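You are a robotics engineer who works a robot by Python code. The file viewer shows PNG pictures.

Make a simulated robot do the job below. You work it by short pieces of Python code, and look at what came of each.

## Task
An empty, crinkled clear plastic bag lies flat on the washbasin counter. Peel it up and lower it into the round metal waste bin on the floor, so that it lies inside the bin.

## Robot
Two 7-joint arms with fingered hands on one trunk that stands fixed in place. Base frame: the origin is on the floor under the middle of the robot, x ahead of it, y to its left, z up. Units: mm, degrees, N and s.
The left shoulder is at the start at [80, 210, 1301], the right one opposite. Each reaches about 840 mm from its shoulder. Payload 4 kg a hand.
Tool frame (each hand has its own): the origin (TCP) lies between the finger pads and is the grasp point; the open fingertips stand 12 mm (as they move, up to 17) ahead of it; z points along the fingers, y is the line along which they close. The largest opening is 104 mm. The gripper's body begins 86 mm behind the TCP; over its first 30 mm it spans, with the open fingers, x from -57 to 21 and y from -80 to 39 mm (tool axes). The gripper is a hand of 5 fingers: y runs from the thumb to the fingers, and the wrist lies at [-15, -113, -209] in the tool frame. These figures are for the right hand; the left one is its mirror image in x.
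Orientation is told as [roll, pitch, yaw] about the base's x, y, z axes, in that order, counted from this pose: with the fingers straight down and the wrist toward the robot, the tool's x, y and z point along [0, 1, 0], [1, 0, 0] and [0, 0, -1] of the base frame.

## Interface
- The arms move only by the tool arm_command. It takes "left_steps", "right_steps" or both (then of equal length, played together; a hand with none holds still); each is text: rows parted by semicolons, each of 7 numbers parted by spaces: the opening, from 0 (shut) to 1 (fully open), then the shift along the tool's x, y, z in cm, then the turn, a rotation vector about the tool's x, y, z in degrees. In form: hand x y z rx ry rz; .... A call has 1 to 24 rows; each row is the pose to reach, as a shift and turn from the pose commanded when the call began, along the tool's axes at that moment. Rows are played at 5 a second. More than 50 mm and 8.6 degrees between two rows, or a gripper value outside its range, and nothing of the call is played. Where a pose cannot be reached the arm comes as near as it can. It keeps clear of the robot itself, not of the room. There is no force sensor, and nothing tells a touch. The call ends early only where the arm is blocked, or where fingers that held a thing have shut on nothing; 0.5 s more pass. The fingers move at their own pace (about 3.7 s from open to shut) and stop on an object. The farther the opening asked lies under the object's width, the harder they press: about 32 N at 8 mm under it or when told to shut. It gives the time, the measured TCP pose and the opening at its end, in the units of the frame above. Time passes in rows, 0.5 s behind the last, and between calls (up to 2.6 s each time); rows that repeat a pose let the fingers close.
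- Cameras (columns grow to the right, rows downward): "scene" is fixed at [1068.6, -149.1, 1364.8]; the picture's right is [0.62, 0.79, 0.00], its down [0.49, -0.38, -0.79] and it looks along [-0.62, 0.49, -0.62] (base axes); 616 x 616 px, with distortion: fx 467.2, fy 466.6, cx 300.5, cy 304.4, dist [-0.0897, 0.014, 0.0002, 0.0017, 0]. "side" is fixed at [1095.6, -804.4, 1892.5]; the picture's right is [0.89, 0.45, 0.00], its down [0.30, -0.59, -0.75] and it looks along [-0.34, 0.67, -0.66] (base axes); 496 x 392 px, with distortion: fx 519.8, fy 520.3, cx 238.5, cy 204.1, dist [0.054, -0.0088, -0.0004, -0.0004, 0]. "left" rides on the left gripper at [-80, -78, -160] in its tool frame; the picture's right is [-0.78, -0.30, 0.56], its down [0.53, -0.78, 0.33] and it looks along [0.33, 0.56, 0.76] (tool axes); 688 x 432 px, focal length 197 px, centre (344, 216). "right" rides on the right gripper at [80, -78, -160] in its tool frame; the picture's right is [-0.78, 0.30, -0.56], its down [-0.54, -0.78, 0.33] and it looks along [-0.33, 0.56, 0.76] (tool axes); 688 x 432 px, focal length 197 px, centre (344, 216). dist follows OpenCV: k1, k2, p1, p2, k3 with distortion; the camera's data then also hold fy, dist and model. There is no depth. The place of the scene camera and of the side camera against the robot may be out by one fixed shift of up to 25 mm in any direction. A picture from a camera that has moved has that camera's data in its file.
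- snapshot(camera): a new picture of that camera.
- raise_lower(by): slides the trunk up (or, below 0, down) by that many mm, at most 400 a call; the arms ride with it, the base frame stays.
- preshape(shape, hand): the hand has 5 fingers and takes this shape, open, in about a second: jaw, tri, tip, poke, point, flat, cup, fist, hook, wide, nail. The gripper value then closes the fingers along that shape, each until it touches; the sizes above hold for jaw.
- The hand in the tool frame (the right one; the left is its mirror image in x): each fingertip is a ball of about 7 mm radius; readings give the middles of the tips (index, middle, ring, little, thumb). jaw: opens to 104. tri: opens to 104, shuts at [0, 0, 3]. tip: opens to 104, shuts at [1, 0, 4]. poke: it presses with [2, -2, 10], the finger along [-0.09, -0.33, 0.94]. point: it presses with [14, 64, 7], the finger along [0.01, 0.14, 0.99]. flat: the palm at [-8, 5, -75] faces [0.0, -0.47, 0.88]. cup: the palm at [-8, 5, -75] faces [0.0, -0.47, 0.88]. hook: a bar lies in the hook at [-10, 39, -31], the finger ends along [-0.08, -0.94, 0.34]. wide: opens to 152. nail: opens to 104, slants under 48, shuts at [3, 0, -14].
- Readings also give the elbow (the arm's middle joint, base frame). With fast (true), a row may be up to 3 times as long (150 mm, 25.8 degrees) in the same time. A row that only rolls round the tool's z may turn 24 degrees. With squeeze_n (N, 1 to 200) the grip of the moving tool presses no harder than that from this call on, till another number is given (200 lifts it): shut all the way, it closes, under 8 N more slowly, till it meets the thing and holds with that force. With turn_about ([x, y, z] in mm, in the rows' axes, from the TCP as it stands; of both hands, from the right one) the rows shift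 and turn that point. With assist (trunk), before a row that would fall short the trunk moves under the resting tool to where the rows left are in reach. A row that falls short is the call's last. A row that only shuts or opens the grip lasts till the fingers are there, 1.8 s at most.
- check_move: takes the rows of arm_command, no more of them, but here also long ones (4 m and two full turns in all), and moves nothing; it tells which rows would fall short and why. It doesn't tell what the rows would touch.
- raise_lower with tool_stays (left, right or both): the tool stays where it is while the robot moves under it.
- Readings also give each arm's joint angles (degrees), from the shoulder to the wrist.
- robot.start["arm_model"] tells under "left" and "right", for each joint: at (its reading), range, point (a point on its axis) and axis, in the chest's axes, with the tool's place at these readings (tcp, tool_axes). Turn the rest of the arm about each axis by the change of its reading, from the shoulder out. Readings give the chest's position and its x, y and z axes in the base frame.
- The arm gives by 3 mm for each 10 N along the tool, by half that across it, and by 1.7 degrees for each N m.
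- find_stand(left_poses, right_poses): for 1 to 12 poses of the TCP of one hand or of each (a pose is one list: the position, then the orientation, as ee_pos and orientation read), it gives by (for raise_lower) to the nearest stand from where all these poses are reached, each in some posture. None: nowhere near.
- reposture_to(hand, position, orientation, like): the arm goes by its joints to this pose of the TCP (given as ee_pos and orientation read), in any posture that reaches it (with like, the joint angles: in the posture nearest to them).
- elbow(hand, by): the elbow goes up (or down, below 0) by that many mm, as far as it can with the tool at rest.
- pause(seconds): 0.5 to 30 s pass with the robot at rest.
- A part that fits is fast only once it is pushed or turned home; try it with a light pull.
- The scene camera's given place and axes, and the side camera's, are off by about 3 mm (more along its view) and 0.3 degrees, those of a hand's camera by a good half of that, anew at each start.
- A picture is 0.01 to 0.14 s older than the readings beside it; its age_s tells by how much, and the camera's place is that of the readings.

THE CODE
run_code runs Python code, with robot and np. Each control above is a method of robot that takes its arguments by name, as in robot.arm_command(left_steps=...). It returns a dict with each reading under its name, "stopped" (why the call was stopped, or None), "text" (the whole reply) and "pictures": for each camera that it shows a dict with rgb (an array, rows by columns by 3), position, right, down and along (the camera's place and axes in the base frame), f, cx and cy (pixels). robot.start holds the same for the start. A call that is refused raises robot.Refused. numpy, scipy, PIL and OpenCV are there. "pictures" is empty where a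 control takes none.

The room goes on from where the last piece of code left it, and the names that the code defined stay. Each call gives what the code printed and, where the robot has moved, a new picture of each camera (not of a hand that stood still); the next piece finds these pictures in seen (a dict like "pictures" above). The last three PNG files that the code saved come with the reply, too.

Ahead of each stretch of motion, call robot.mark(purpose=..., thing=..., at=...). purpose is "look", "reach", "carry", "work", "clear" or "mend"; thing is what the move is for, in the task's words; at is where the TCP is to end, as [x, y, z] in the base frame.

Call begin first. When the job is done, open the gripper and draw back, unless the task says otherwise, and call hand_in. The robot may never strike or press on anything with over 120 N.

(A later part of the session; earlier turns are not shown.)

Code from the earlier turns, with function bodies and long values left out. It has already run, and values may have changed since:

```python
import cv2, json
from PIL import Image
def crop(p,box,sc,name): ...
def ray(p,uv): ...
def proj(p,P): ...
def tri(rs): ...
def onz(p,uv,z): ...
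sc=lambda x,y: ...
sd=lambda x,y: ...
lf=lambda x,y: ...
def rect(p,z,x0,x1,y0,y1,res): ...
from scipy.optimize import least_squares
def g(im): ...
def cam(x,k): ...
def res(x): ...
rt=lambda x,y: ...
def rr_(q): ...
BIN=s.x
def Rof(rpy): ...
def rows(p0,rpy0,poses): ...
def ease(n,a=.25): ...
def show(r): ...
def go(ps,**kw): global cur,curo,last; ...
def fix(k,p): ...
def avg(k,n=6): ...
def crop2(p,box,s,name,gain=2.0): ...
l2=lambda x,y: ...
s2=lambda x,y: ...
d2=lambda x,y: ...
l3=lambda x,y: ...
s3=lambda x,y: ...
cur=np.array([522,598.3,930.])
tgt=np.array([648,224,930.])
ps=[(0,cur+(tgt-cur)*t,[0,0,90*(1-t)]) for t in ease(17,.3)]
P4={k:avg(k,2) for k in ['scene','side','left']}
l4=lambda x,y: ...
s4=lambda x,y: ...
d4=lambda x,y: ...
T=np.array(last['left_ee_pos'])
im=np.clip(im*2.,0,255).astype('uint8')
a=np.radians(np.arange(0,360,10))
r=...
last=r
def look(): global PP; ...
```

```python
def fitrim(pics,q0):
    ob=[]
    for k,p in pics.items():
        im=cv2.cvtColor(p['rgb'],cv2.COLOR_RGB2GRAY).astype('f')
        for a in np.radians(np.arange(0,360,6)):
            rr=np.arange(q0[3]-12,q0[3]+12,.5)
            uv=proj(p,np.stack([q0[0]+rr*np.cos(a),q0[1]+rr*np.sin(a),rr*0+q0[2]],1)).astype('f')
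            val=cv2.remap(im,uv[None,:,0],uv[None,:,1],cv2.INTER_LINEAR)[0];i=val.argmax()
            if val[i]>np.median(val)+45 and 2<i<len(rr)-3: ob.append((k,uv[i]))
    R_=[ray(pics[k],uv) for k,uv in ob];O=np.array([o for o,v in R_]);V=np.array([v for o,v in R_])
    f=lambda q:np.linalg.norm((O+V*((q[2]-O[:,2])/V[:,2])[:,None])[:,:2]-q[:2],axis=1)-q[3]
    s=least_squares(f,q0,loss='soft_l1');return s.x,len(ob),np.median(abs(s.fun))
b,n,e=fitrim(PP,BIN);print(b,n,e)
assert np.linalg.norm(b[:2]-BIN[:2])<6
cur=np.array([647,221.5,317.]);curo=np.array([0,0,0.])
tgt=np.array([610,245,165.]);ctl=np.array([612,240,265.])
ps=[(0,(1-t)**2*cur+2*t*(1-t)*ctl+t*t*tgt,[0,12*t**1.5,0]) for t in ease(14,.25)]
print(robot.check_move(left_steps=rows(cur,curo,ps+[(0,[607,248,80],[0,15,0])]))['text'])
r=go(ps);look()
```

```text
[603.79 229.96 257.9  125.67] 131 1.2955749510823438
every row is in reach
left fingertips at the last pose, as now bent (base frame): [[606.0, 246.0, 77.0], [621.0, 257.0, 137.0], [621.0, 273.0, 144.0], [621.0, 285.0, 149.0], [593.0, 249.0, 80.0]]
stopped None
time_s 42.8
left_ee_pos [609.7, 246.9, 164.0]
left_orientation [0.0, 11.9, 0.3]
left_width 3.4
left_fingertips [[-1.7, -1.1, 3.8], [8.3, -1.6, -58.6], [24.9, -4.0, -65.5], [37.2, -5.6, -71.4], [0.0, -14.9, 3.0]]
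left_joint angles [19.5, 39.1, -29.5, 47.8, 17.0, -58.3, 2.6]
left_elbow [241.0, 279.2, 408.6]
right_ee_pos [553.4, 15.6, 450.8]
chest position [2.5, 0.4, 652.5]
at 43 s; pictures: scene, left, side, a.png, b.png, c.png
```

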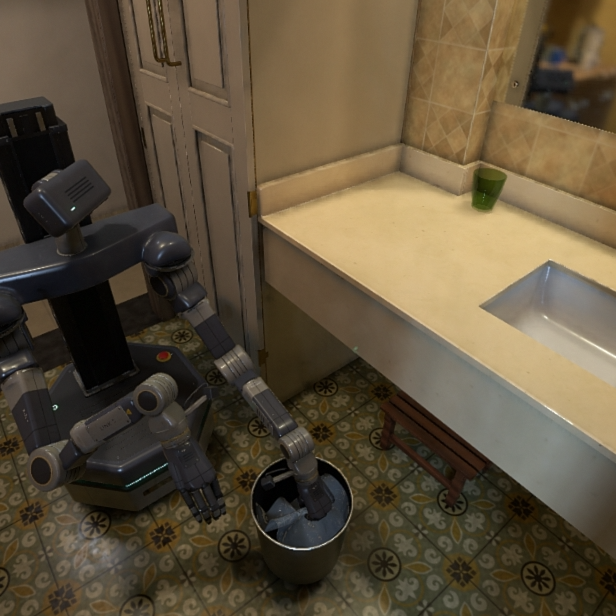

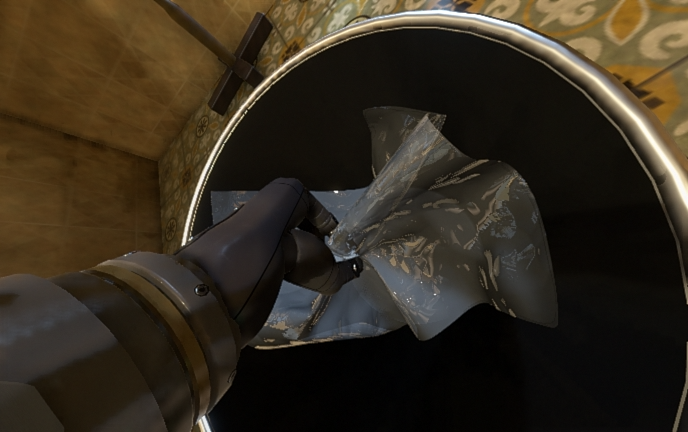

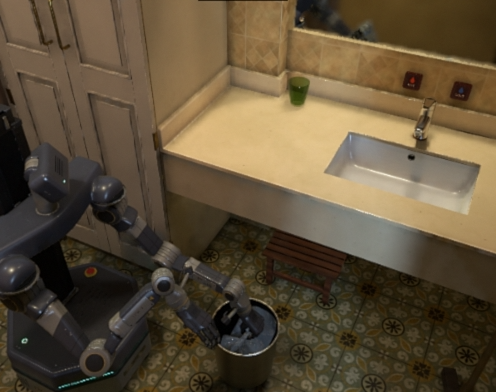

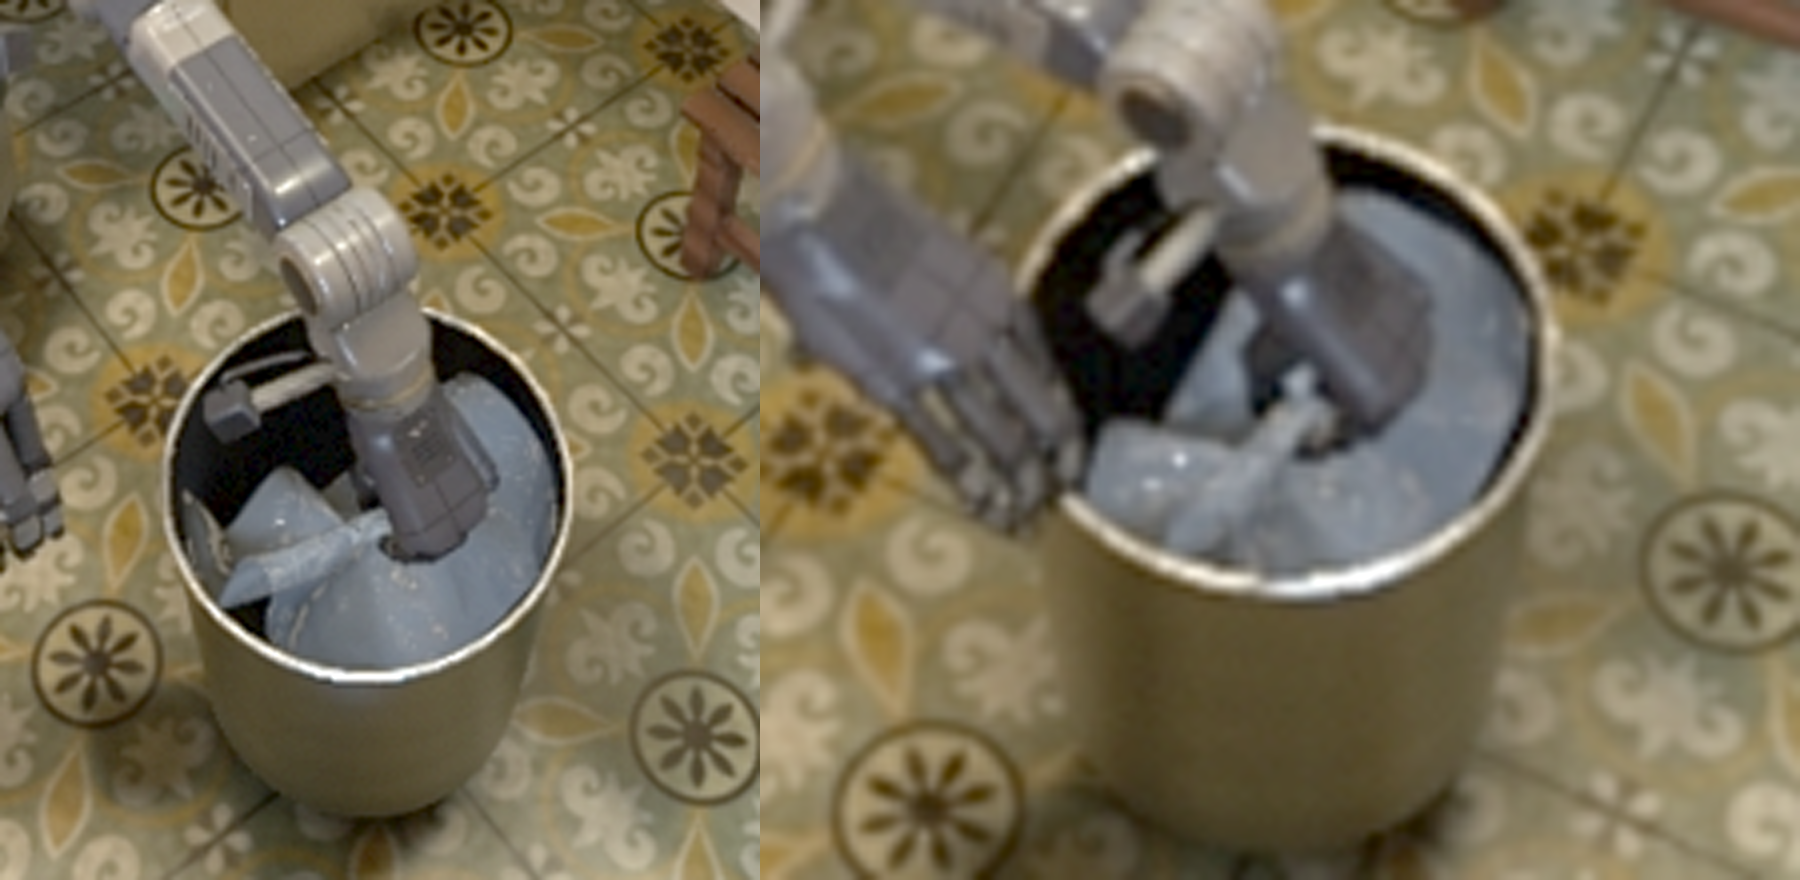

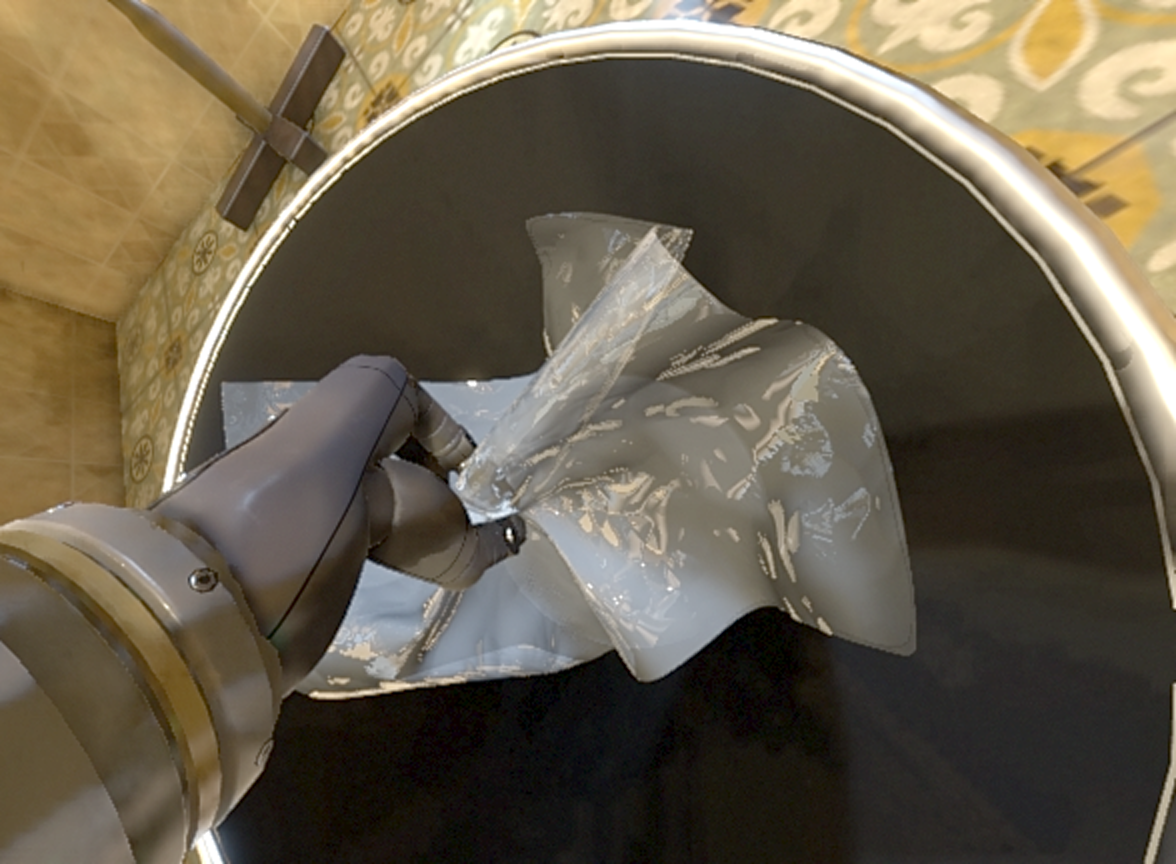

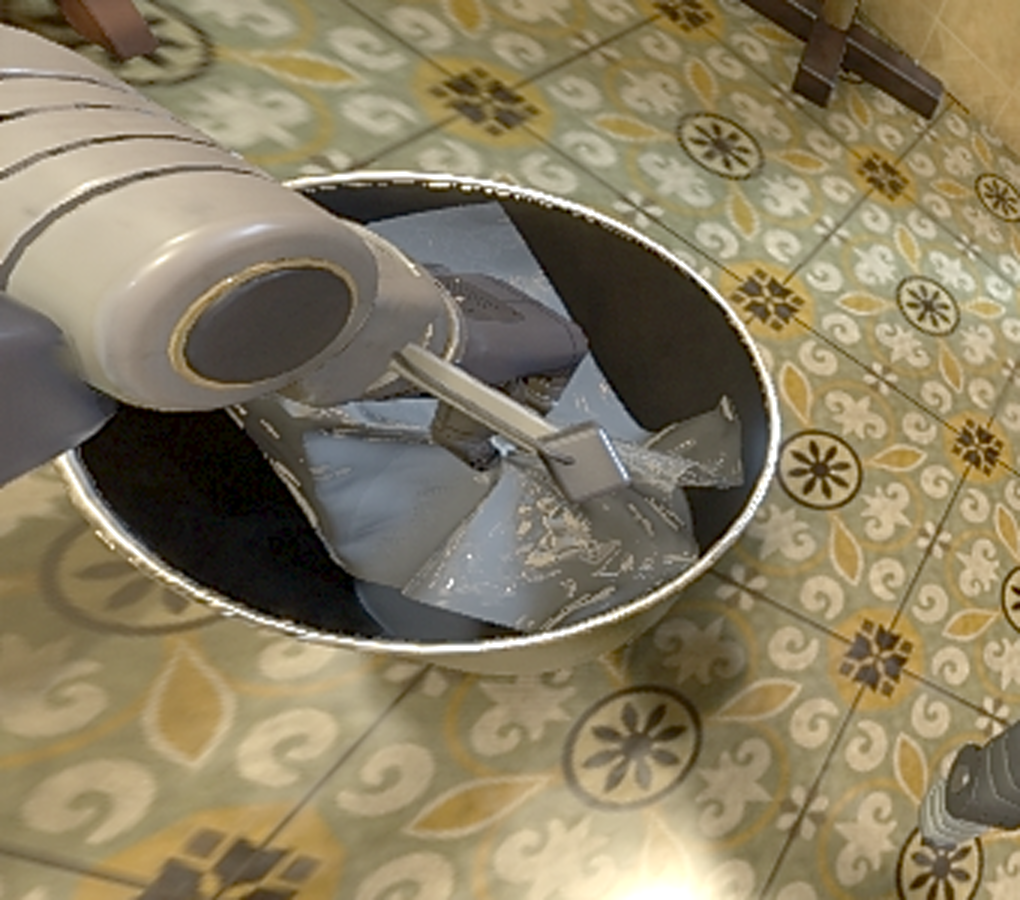

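```python
tgt=np.array([607,247,85.])
ps=[(0,cur+(tgt-cur)*t,[0,12+3*t,0]) for t in ease(7,.3)]
r=go(ps)
if not r['stopped'] and np.linalg.norm(np.array(r['left_ee_pos'])-tgt)<6:
    robot.mark(purpose='clear',thing='clear plastic bag',at=[600,245,400])
    r=go([(.55,cur,curo)])
look()
```

```text
stopped None
time_s 44.6
left_ee_pos [608.9, 247.9, 85.1]
left_orientation [-0.1, 14.7, 0.1]
left_width 3.4
left_fingertips [[-1.7, -1.1, 3.8], [8.3, -1.6, -58.6], [24.9, -4.0, -65.5], [37.2, -5.6, -71.4], [1.2, -14.6, 2.5]]
left_joint angles [12.9, 44.4, -27.5, 23.0, 21.5, -43.1, -1.8]
left_elbow [268.1, 261.3, 425.2]
right_ee_pos [553.4, 15.6, 450.8]
chest position [2.5, 0.4, 652.5]
stopped None
time_s 45.8
left_ee_pos [608.6, 247.9, 84.9]
left_orientation [0.0, 14.7, 0.2]
left_width 57.9
left_fingertips [[0.8, 35.8, 3.4], [8.9, -3.7, -46.8], [25.1, -6.4, -55.9], [36.3, -8.2, -62.3], [0.1, -37.4, 3.0]]
left_joint angles [13.0, 44.2, -27.5, 23.2, 21.5, -43.0, -1.7]
left_elbow [268.3, 263.2, 426.4]
right_ee_pos [553.4, 15.6, 450.8]
chest position [2.5, 0.4, 652.5]
at 46 s; pictures: scene, left, side, a.png, b.png, c.png
```

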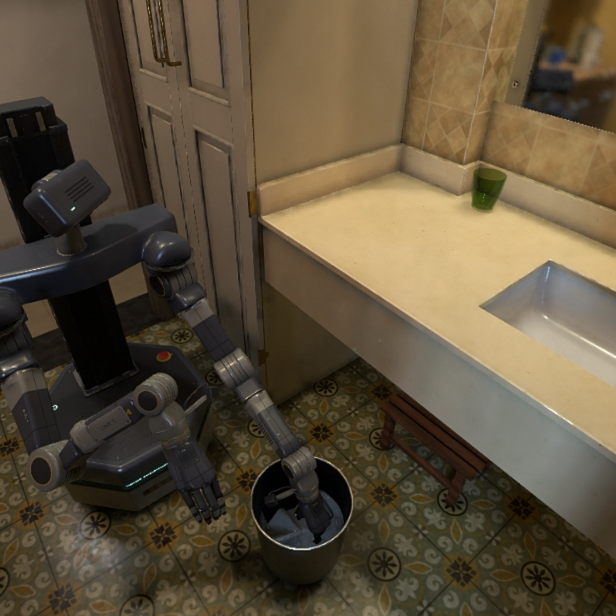

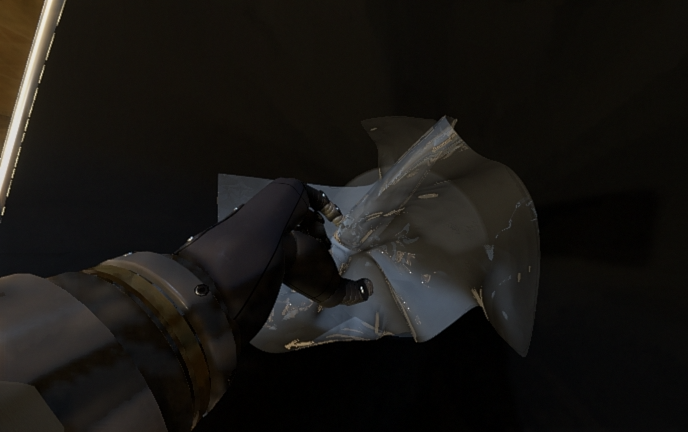

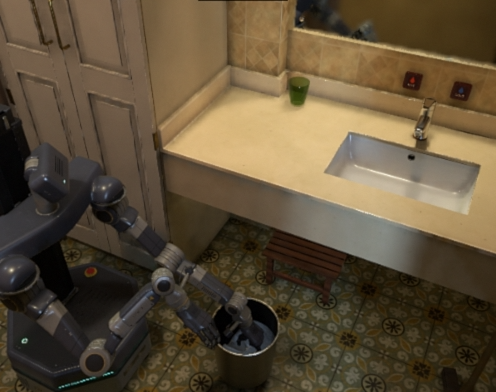

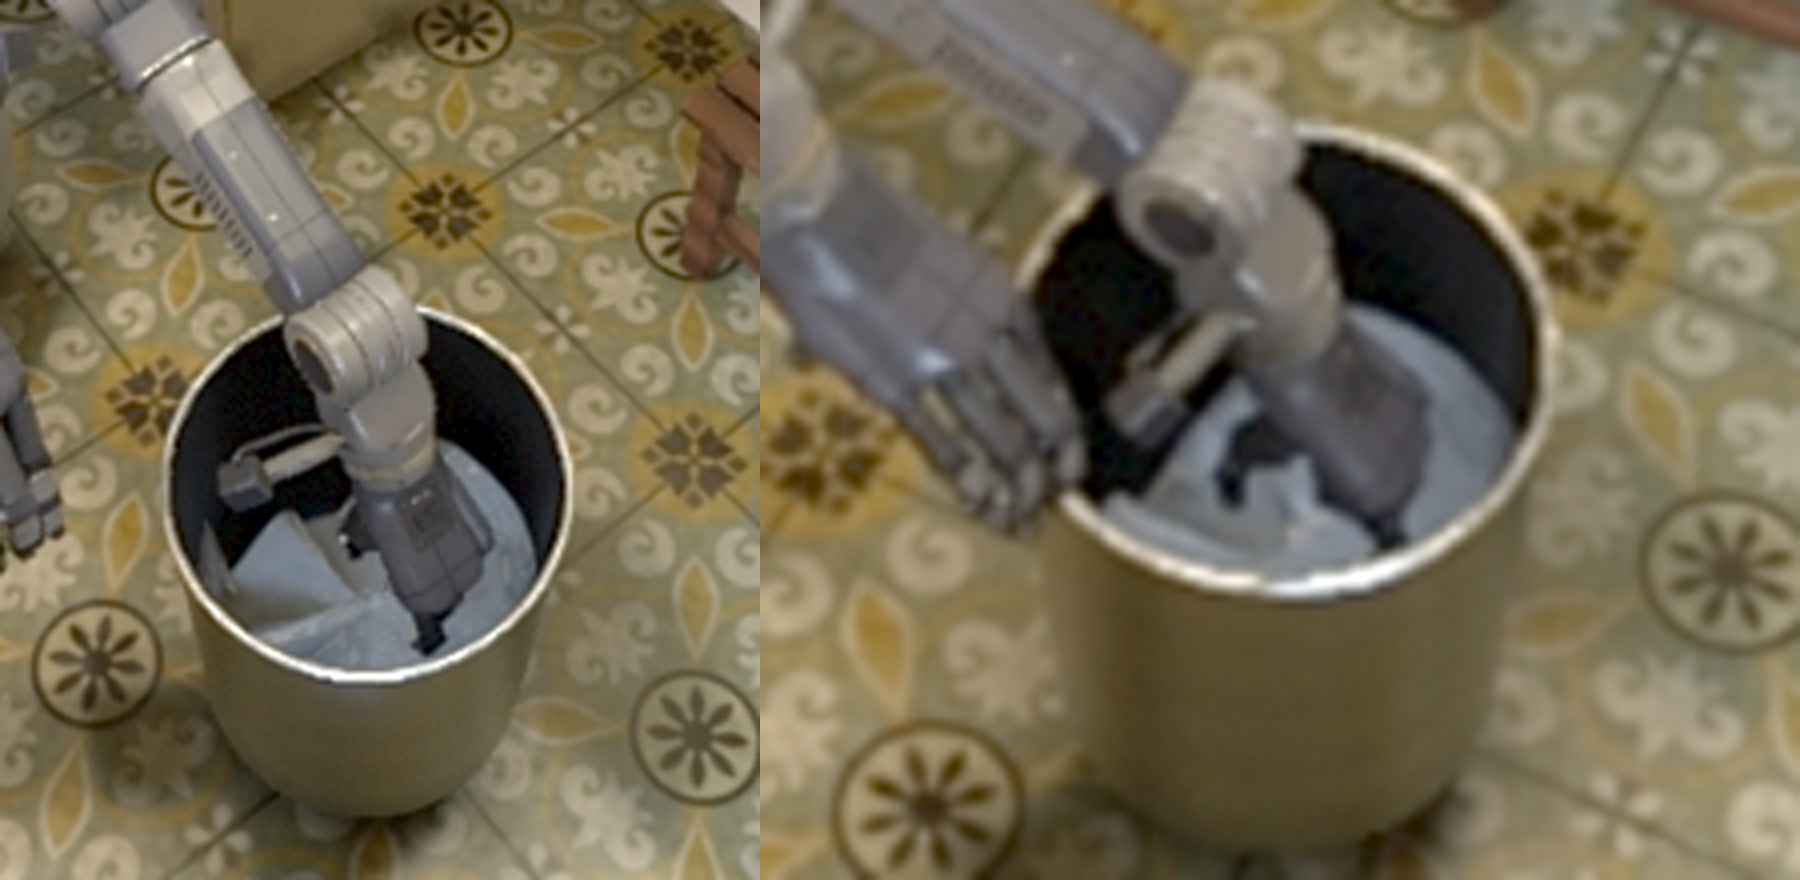

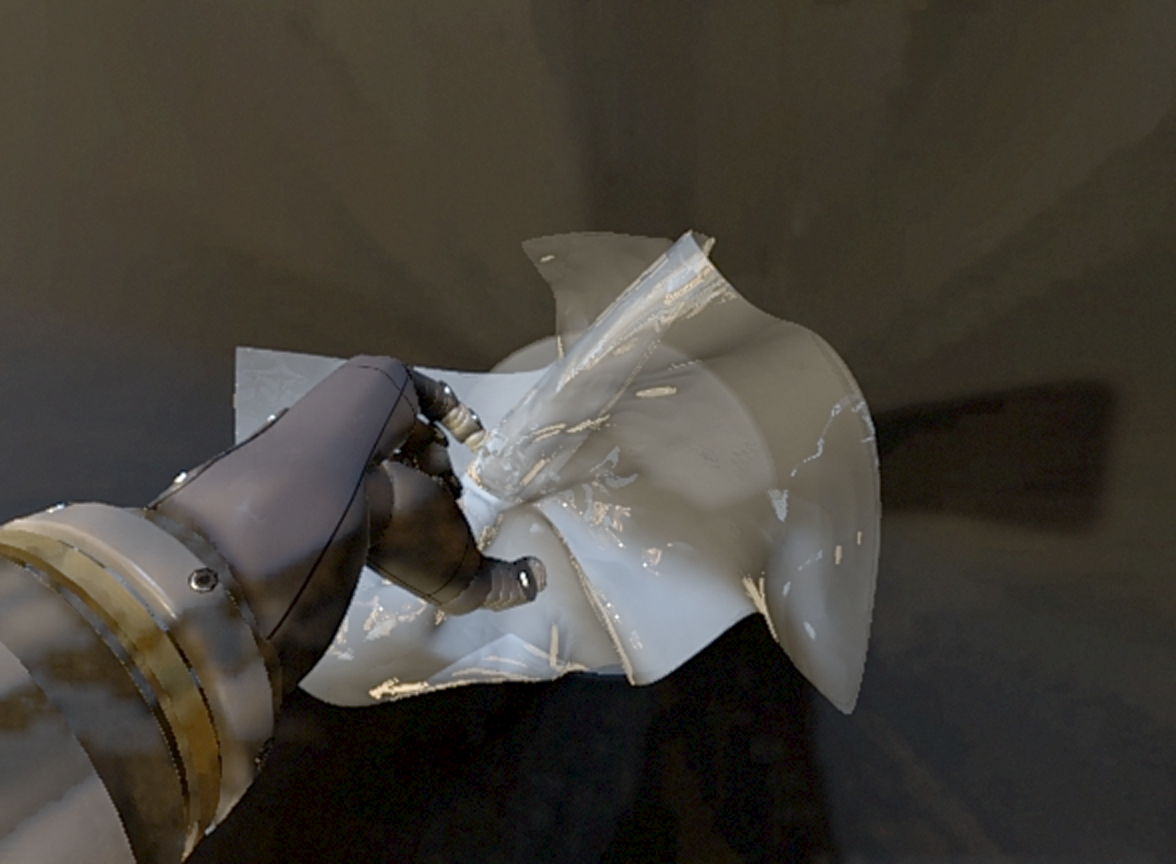

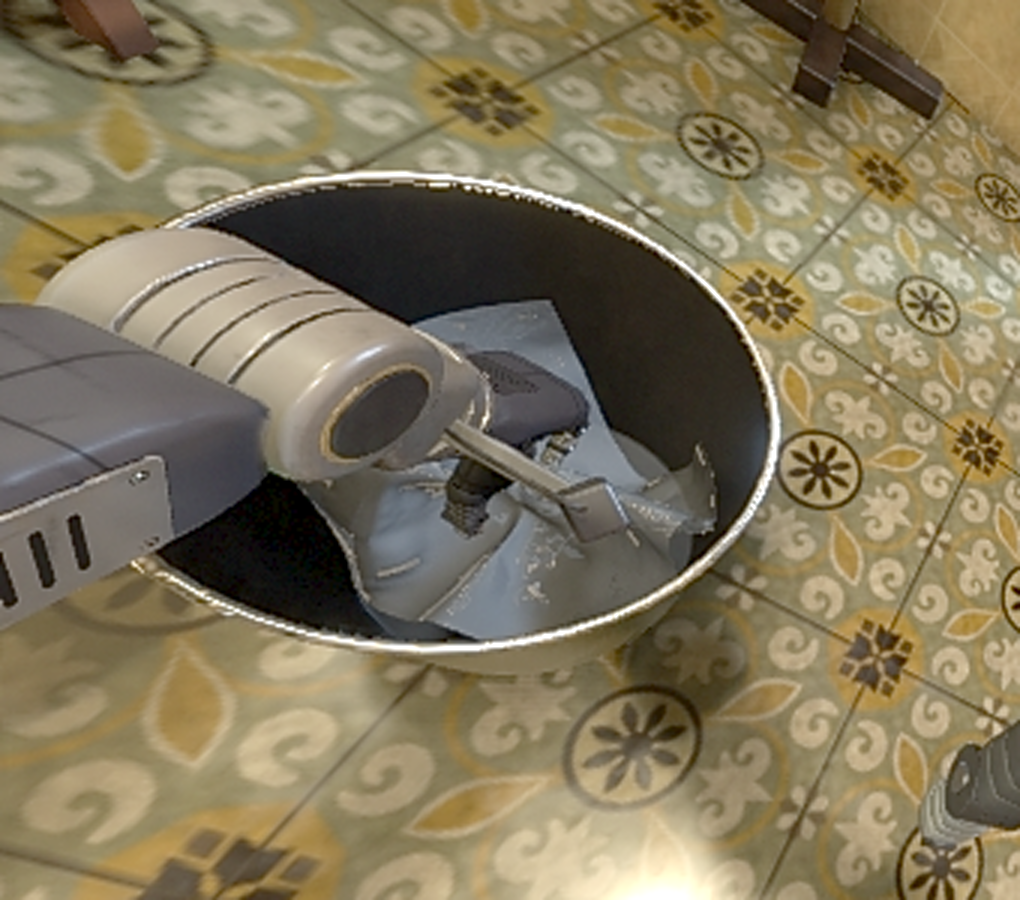

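```python
tgt=np.array([607,250,440.])
robot.mark(purpose='clear',thing='clear plastic bag',at=tgt.tolist())
ps=[(float(np.clip(.55+(t-.4)*1.0,.55,1)),cur+(tgt-cur)*t,[0,15-15*max(0,(t-.4)/.6),0]) for t in ease(14,.3)]
r=go(ps);look()
print(fitrim(PP,BIN))
```

```text
stopped None
time_s 49.3
left_ee_pos [606.0, 251.5, 438.4]
left_orientation [0.1, 0.1, 0.0]
left_width 100.1
left_fingertips [[-0.3, 54.4, 4.2], [8.9, -3.7, -46.8], [25.1, -6.4, -55.9], [36.3, -8.2, -62.3], [0.5, -60.1, 2.1]]
left_joint angles [25.0, 50.1, -26.2, 85.0, 20.1, -92.2, 7.4]
left_elbow [273.5, 307.9, 446.4]
right_ee_pos [553.4, 15.6, 450.8]
chest position [2.5, 0.5, 653.0]
(array([603.84, 231.1 , 256.83, 125.8 ]), 194, np.float64(1.4838954154007595))
at 49 s; pictures: scene, left, side, a.png, b.png, c.png
```

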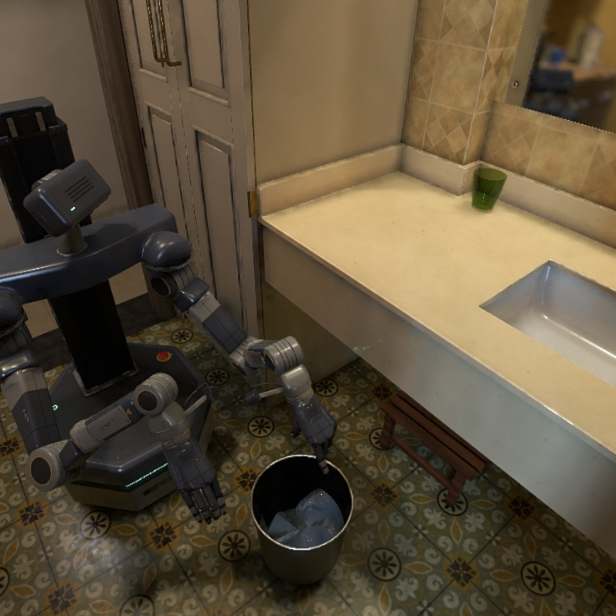

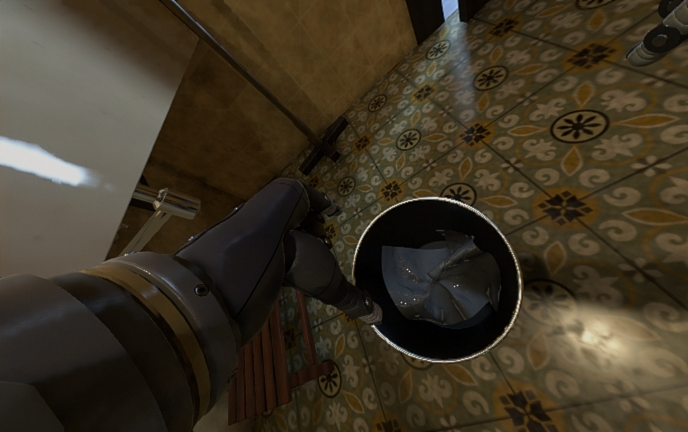

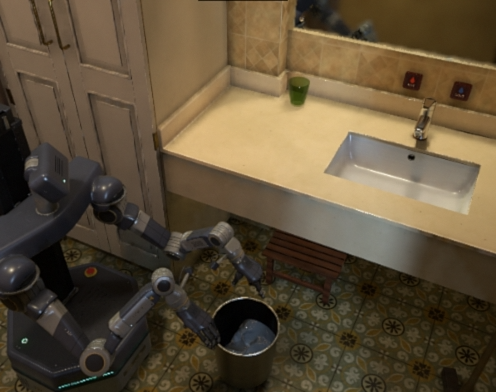

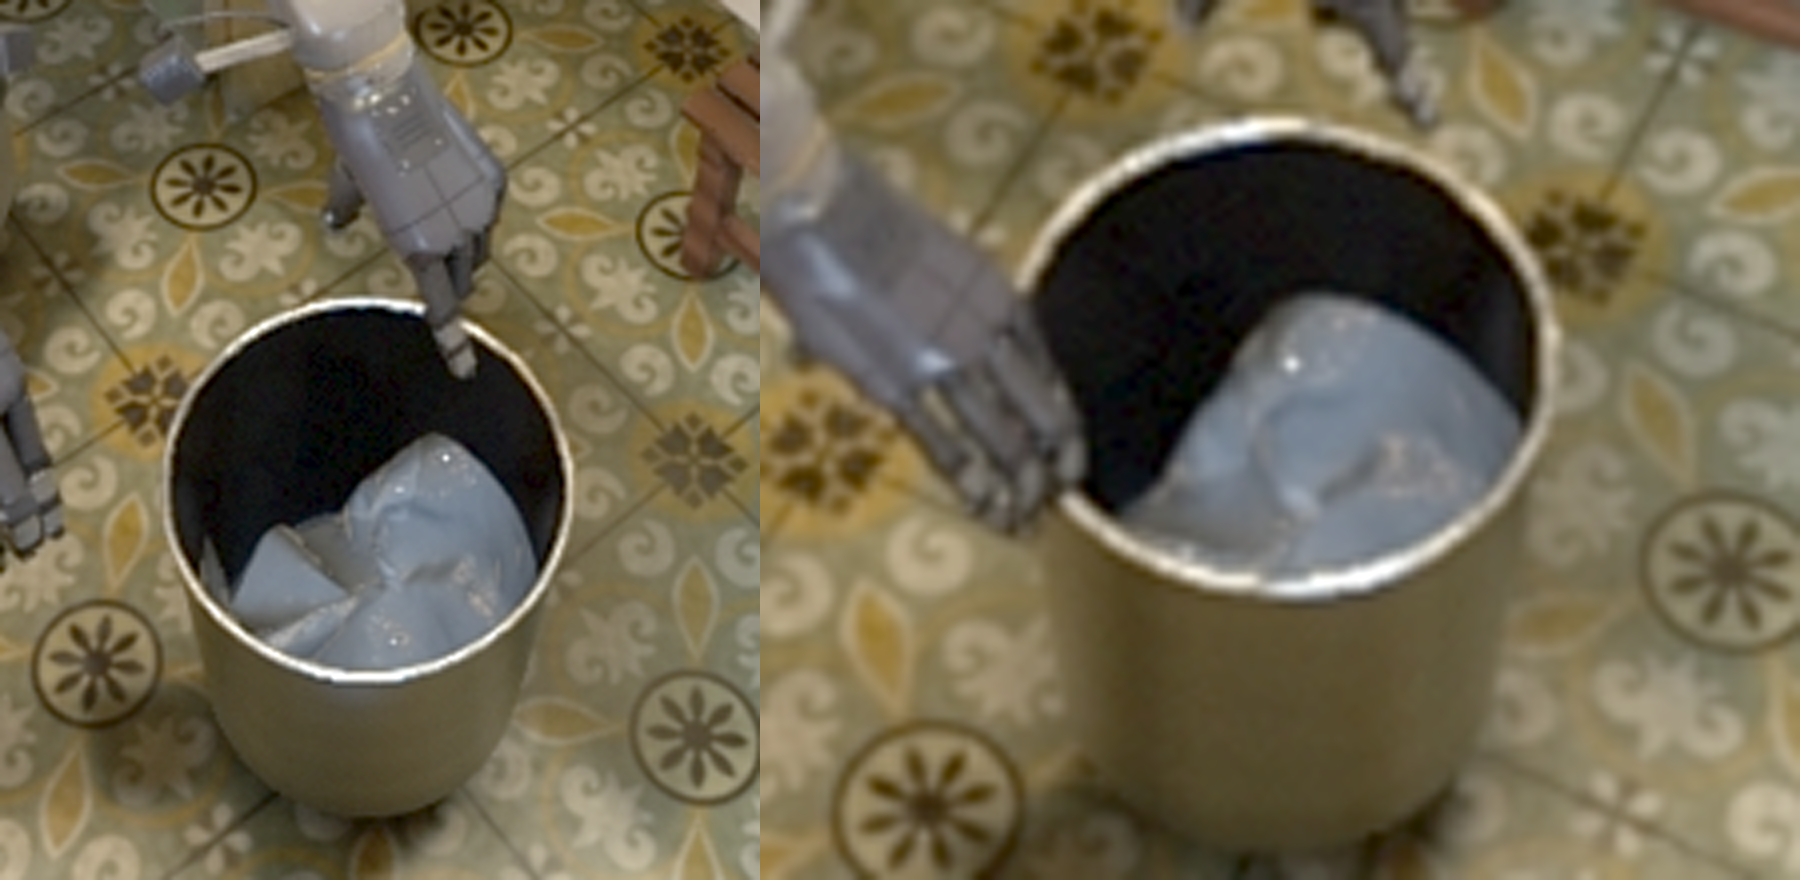

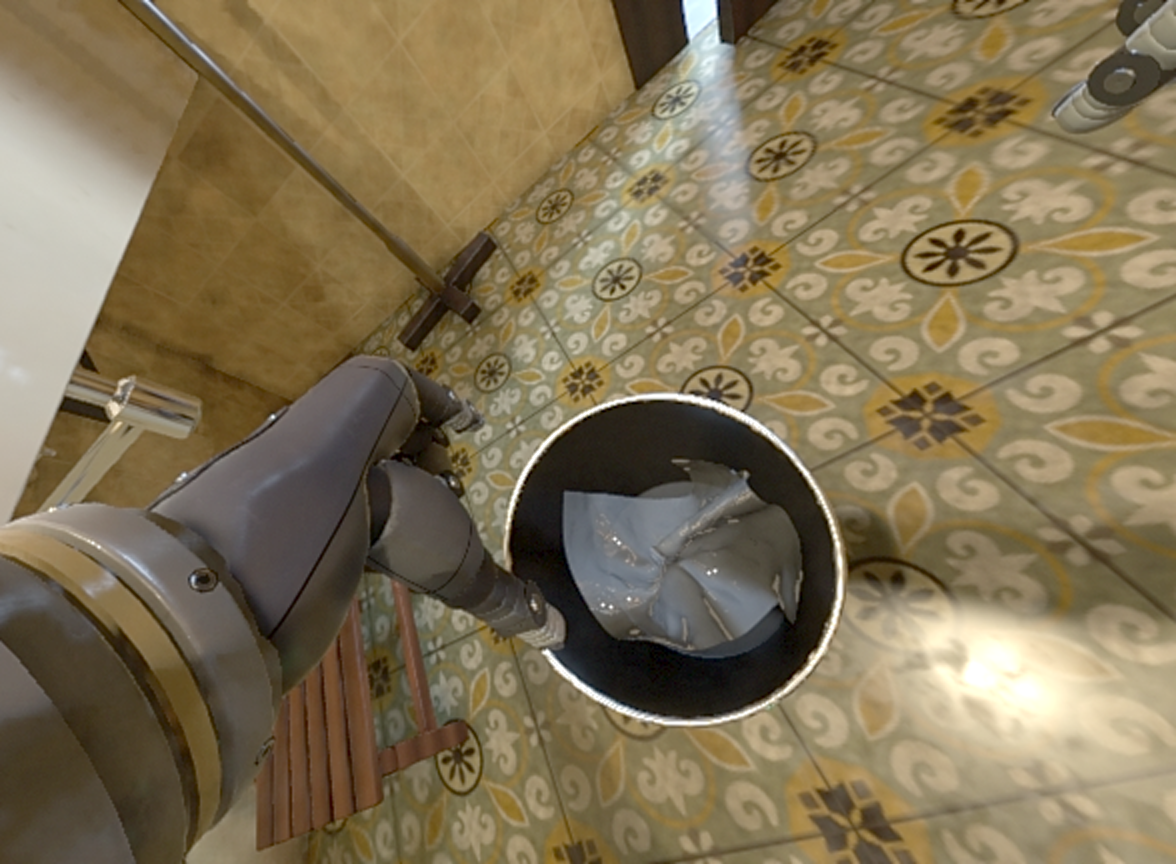

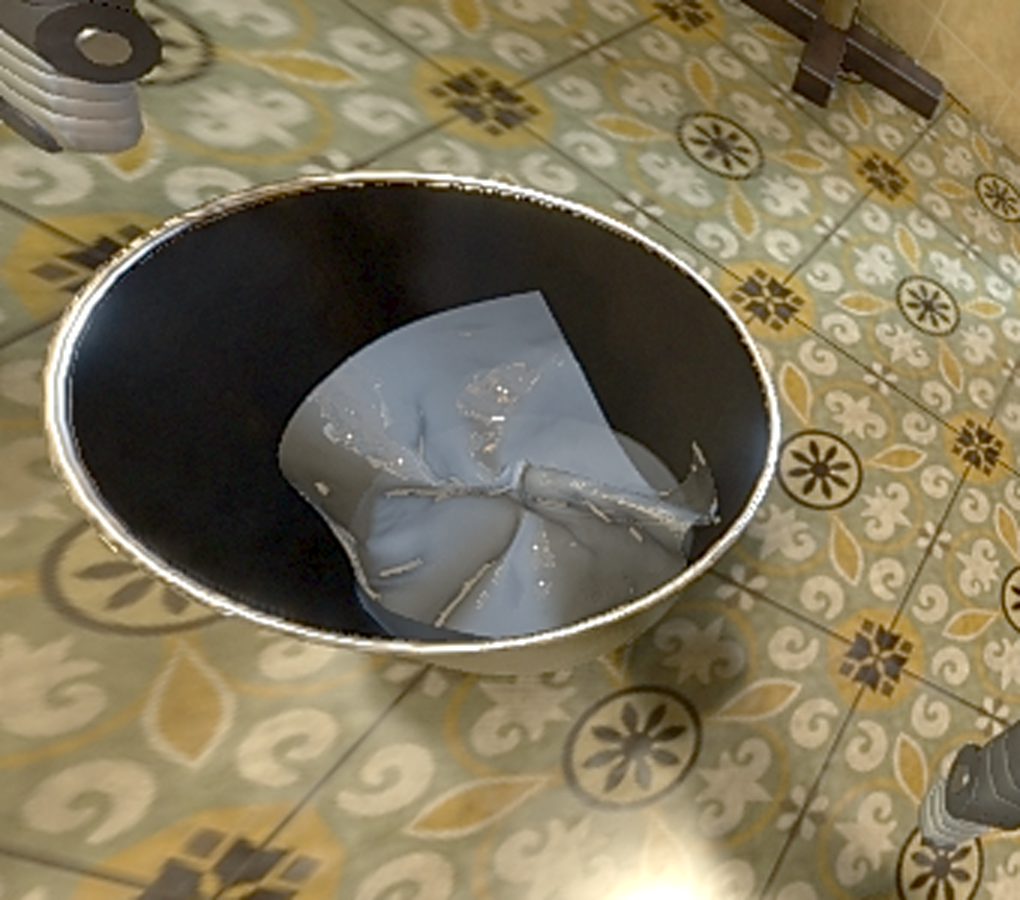

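```python
l5=lambda x,y:ray(PP['left'],(100+(x+.5)/2-.5,(y+.5)/2-.5))
r5=lambda x,y:ray(PP['right'],((x+.5)/3-.5,50+(y+.5)/3-.5))
for n,rs in {'B':[l5(564,491),r5(540,291)],'C':[l5(671,460),r5(695,443)],'mid':[l5(667,566),r5(522,505)],'A':[l5(690,648),r5(380,600)]}.items():
    X,e=tri(rs);print(n,X,np.array(e))
```

```text
B [714.59 300.81 153.07] [2.31 2.31]
C [716.58 178.42  59.26] [2.62 2.62]
mid [614.78 257.61   0.22] [0.48 0.48]
A [517.85 293.55 -52.12] [1.67 1.67]
at 49 s; pictures: none, as the robot has not moved
```

Request:
hand_in()

```text
Handed in.
```

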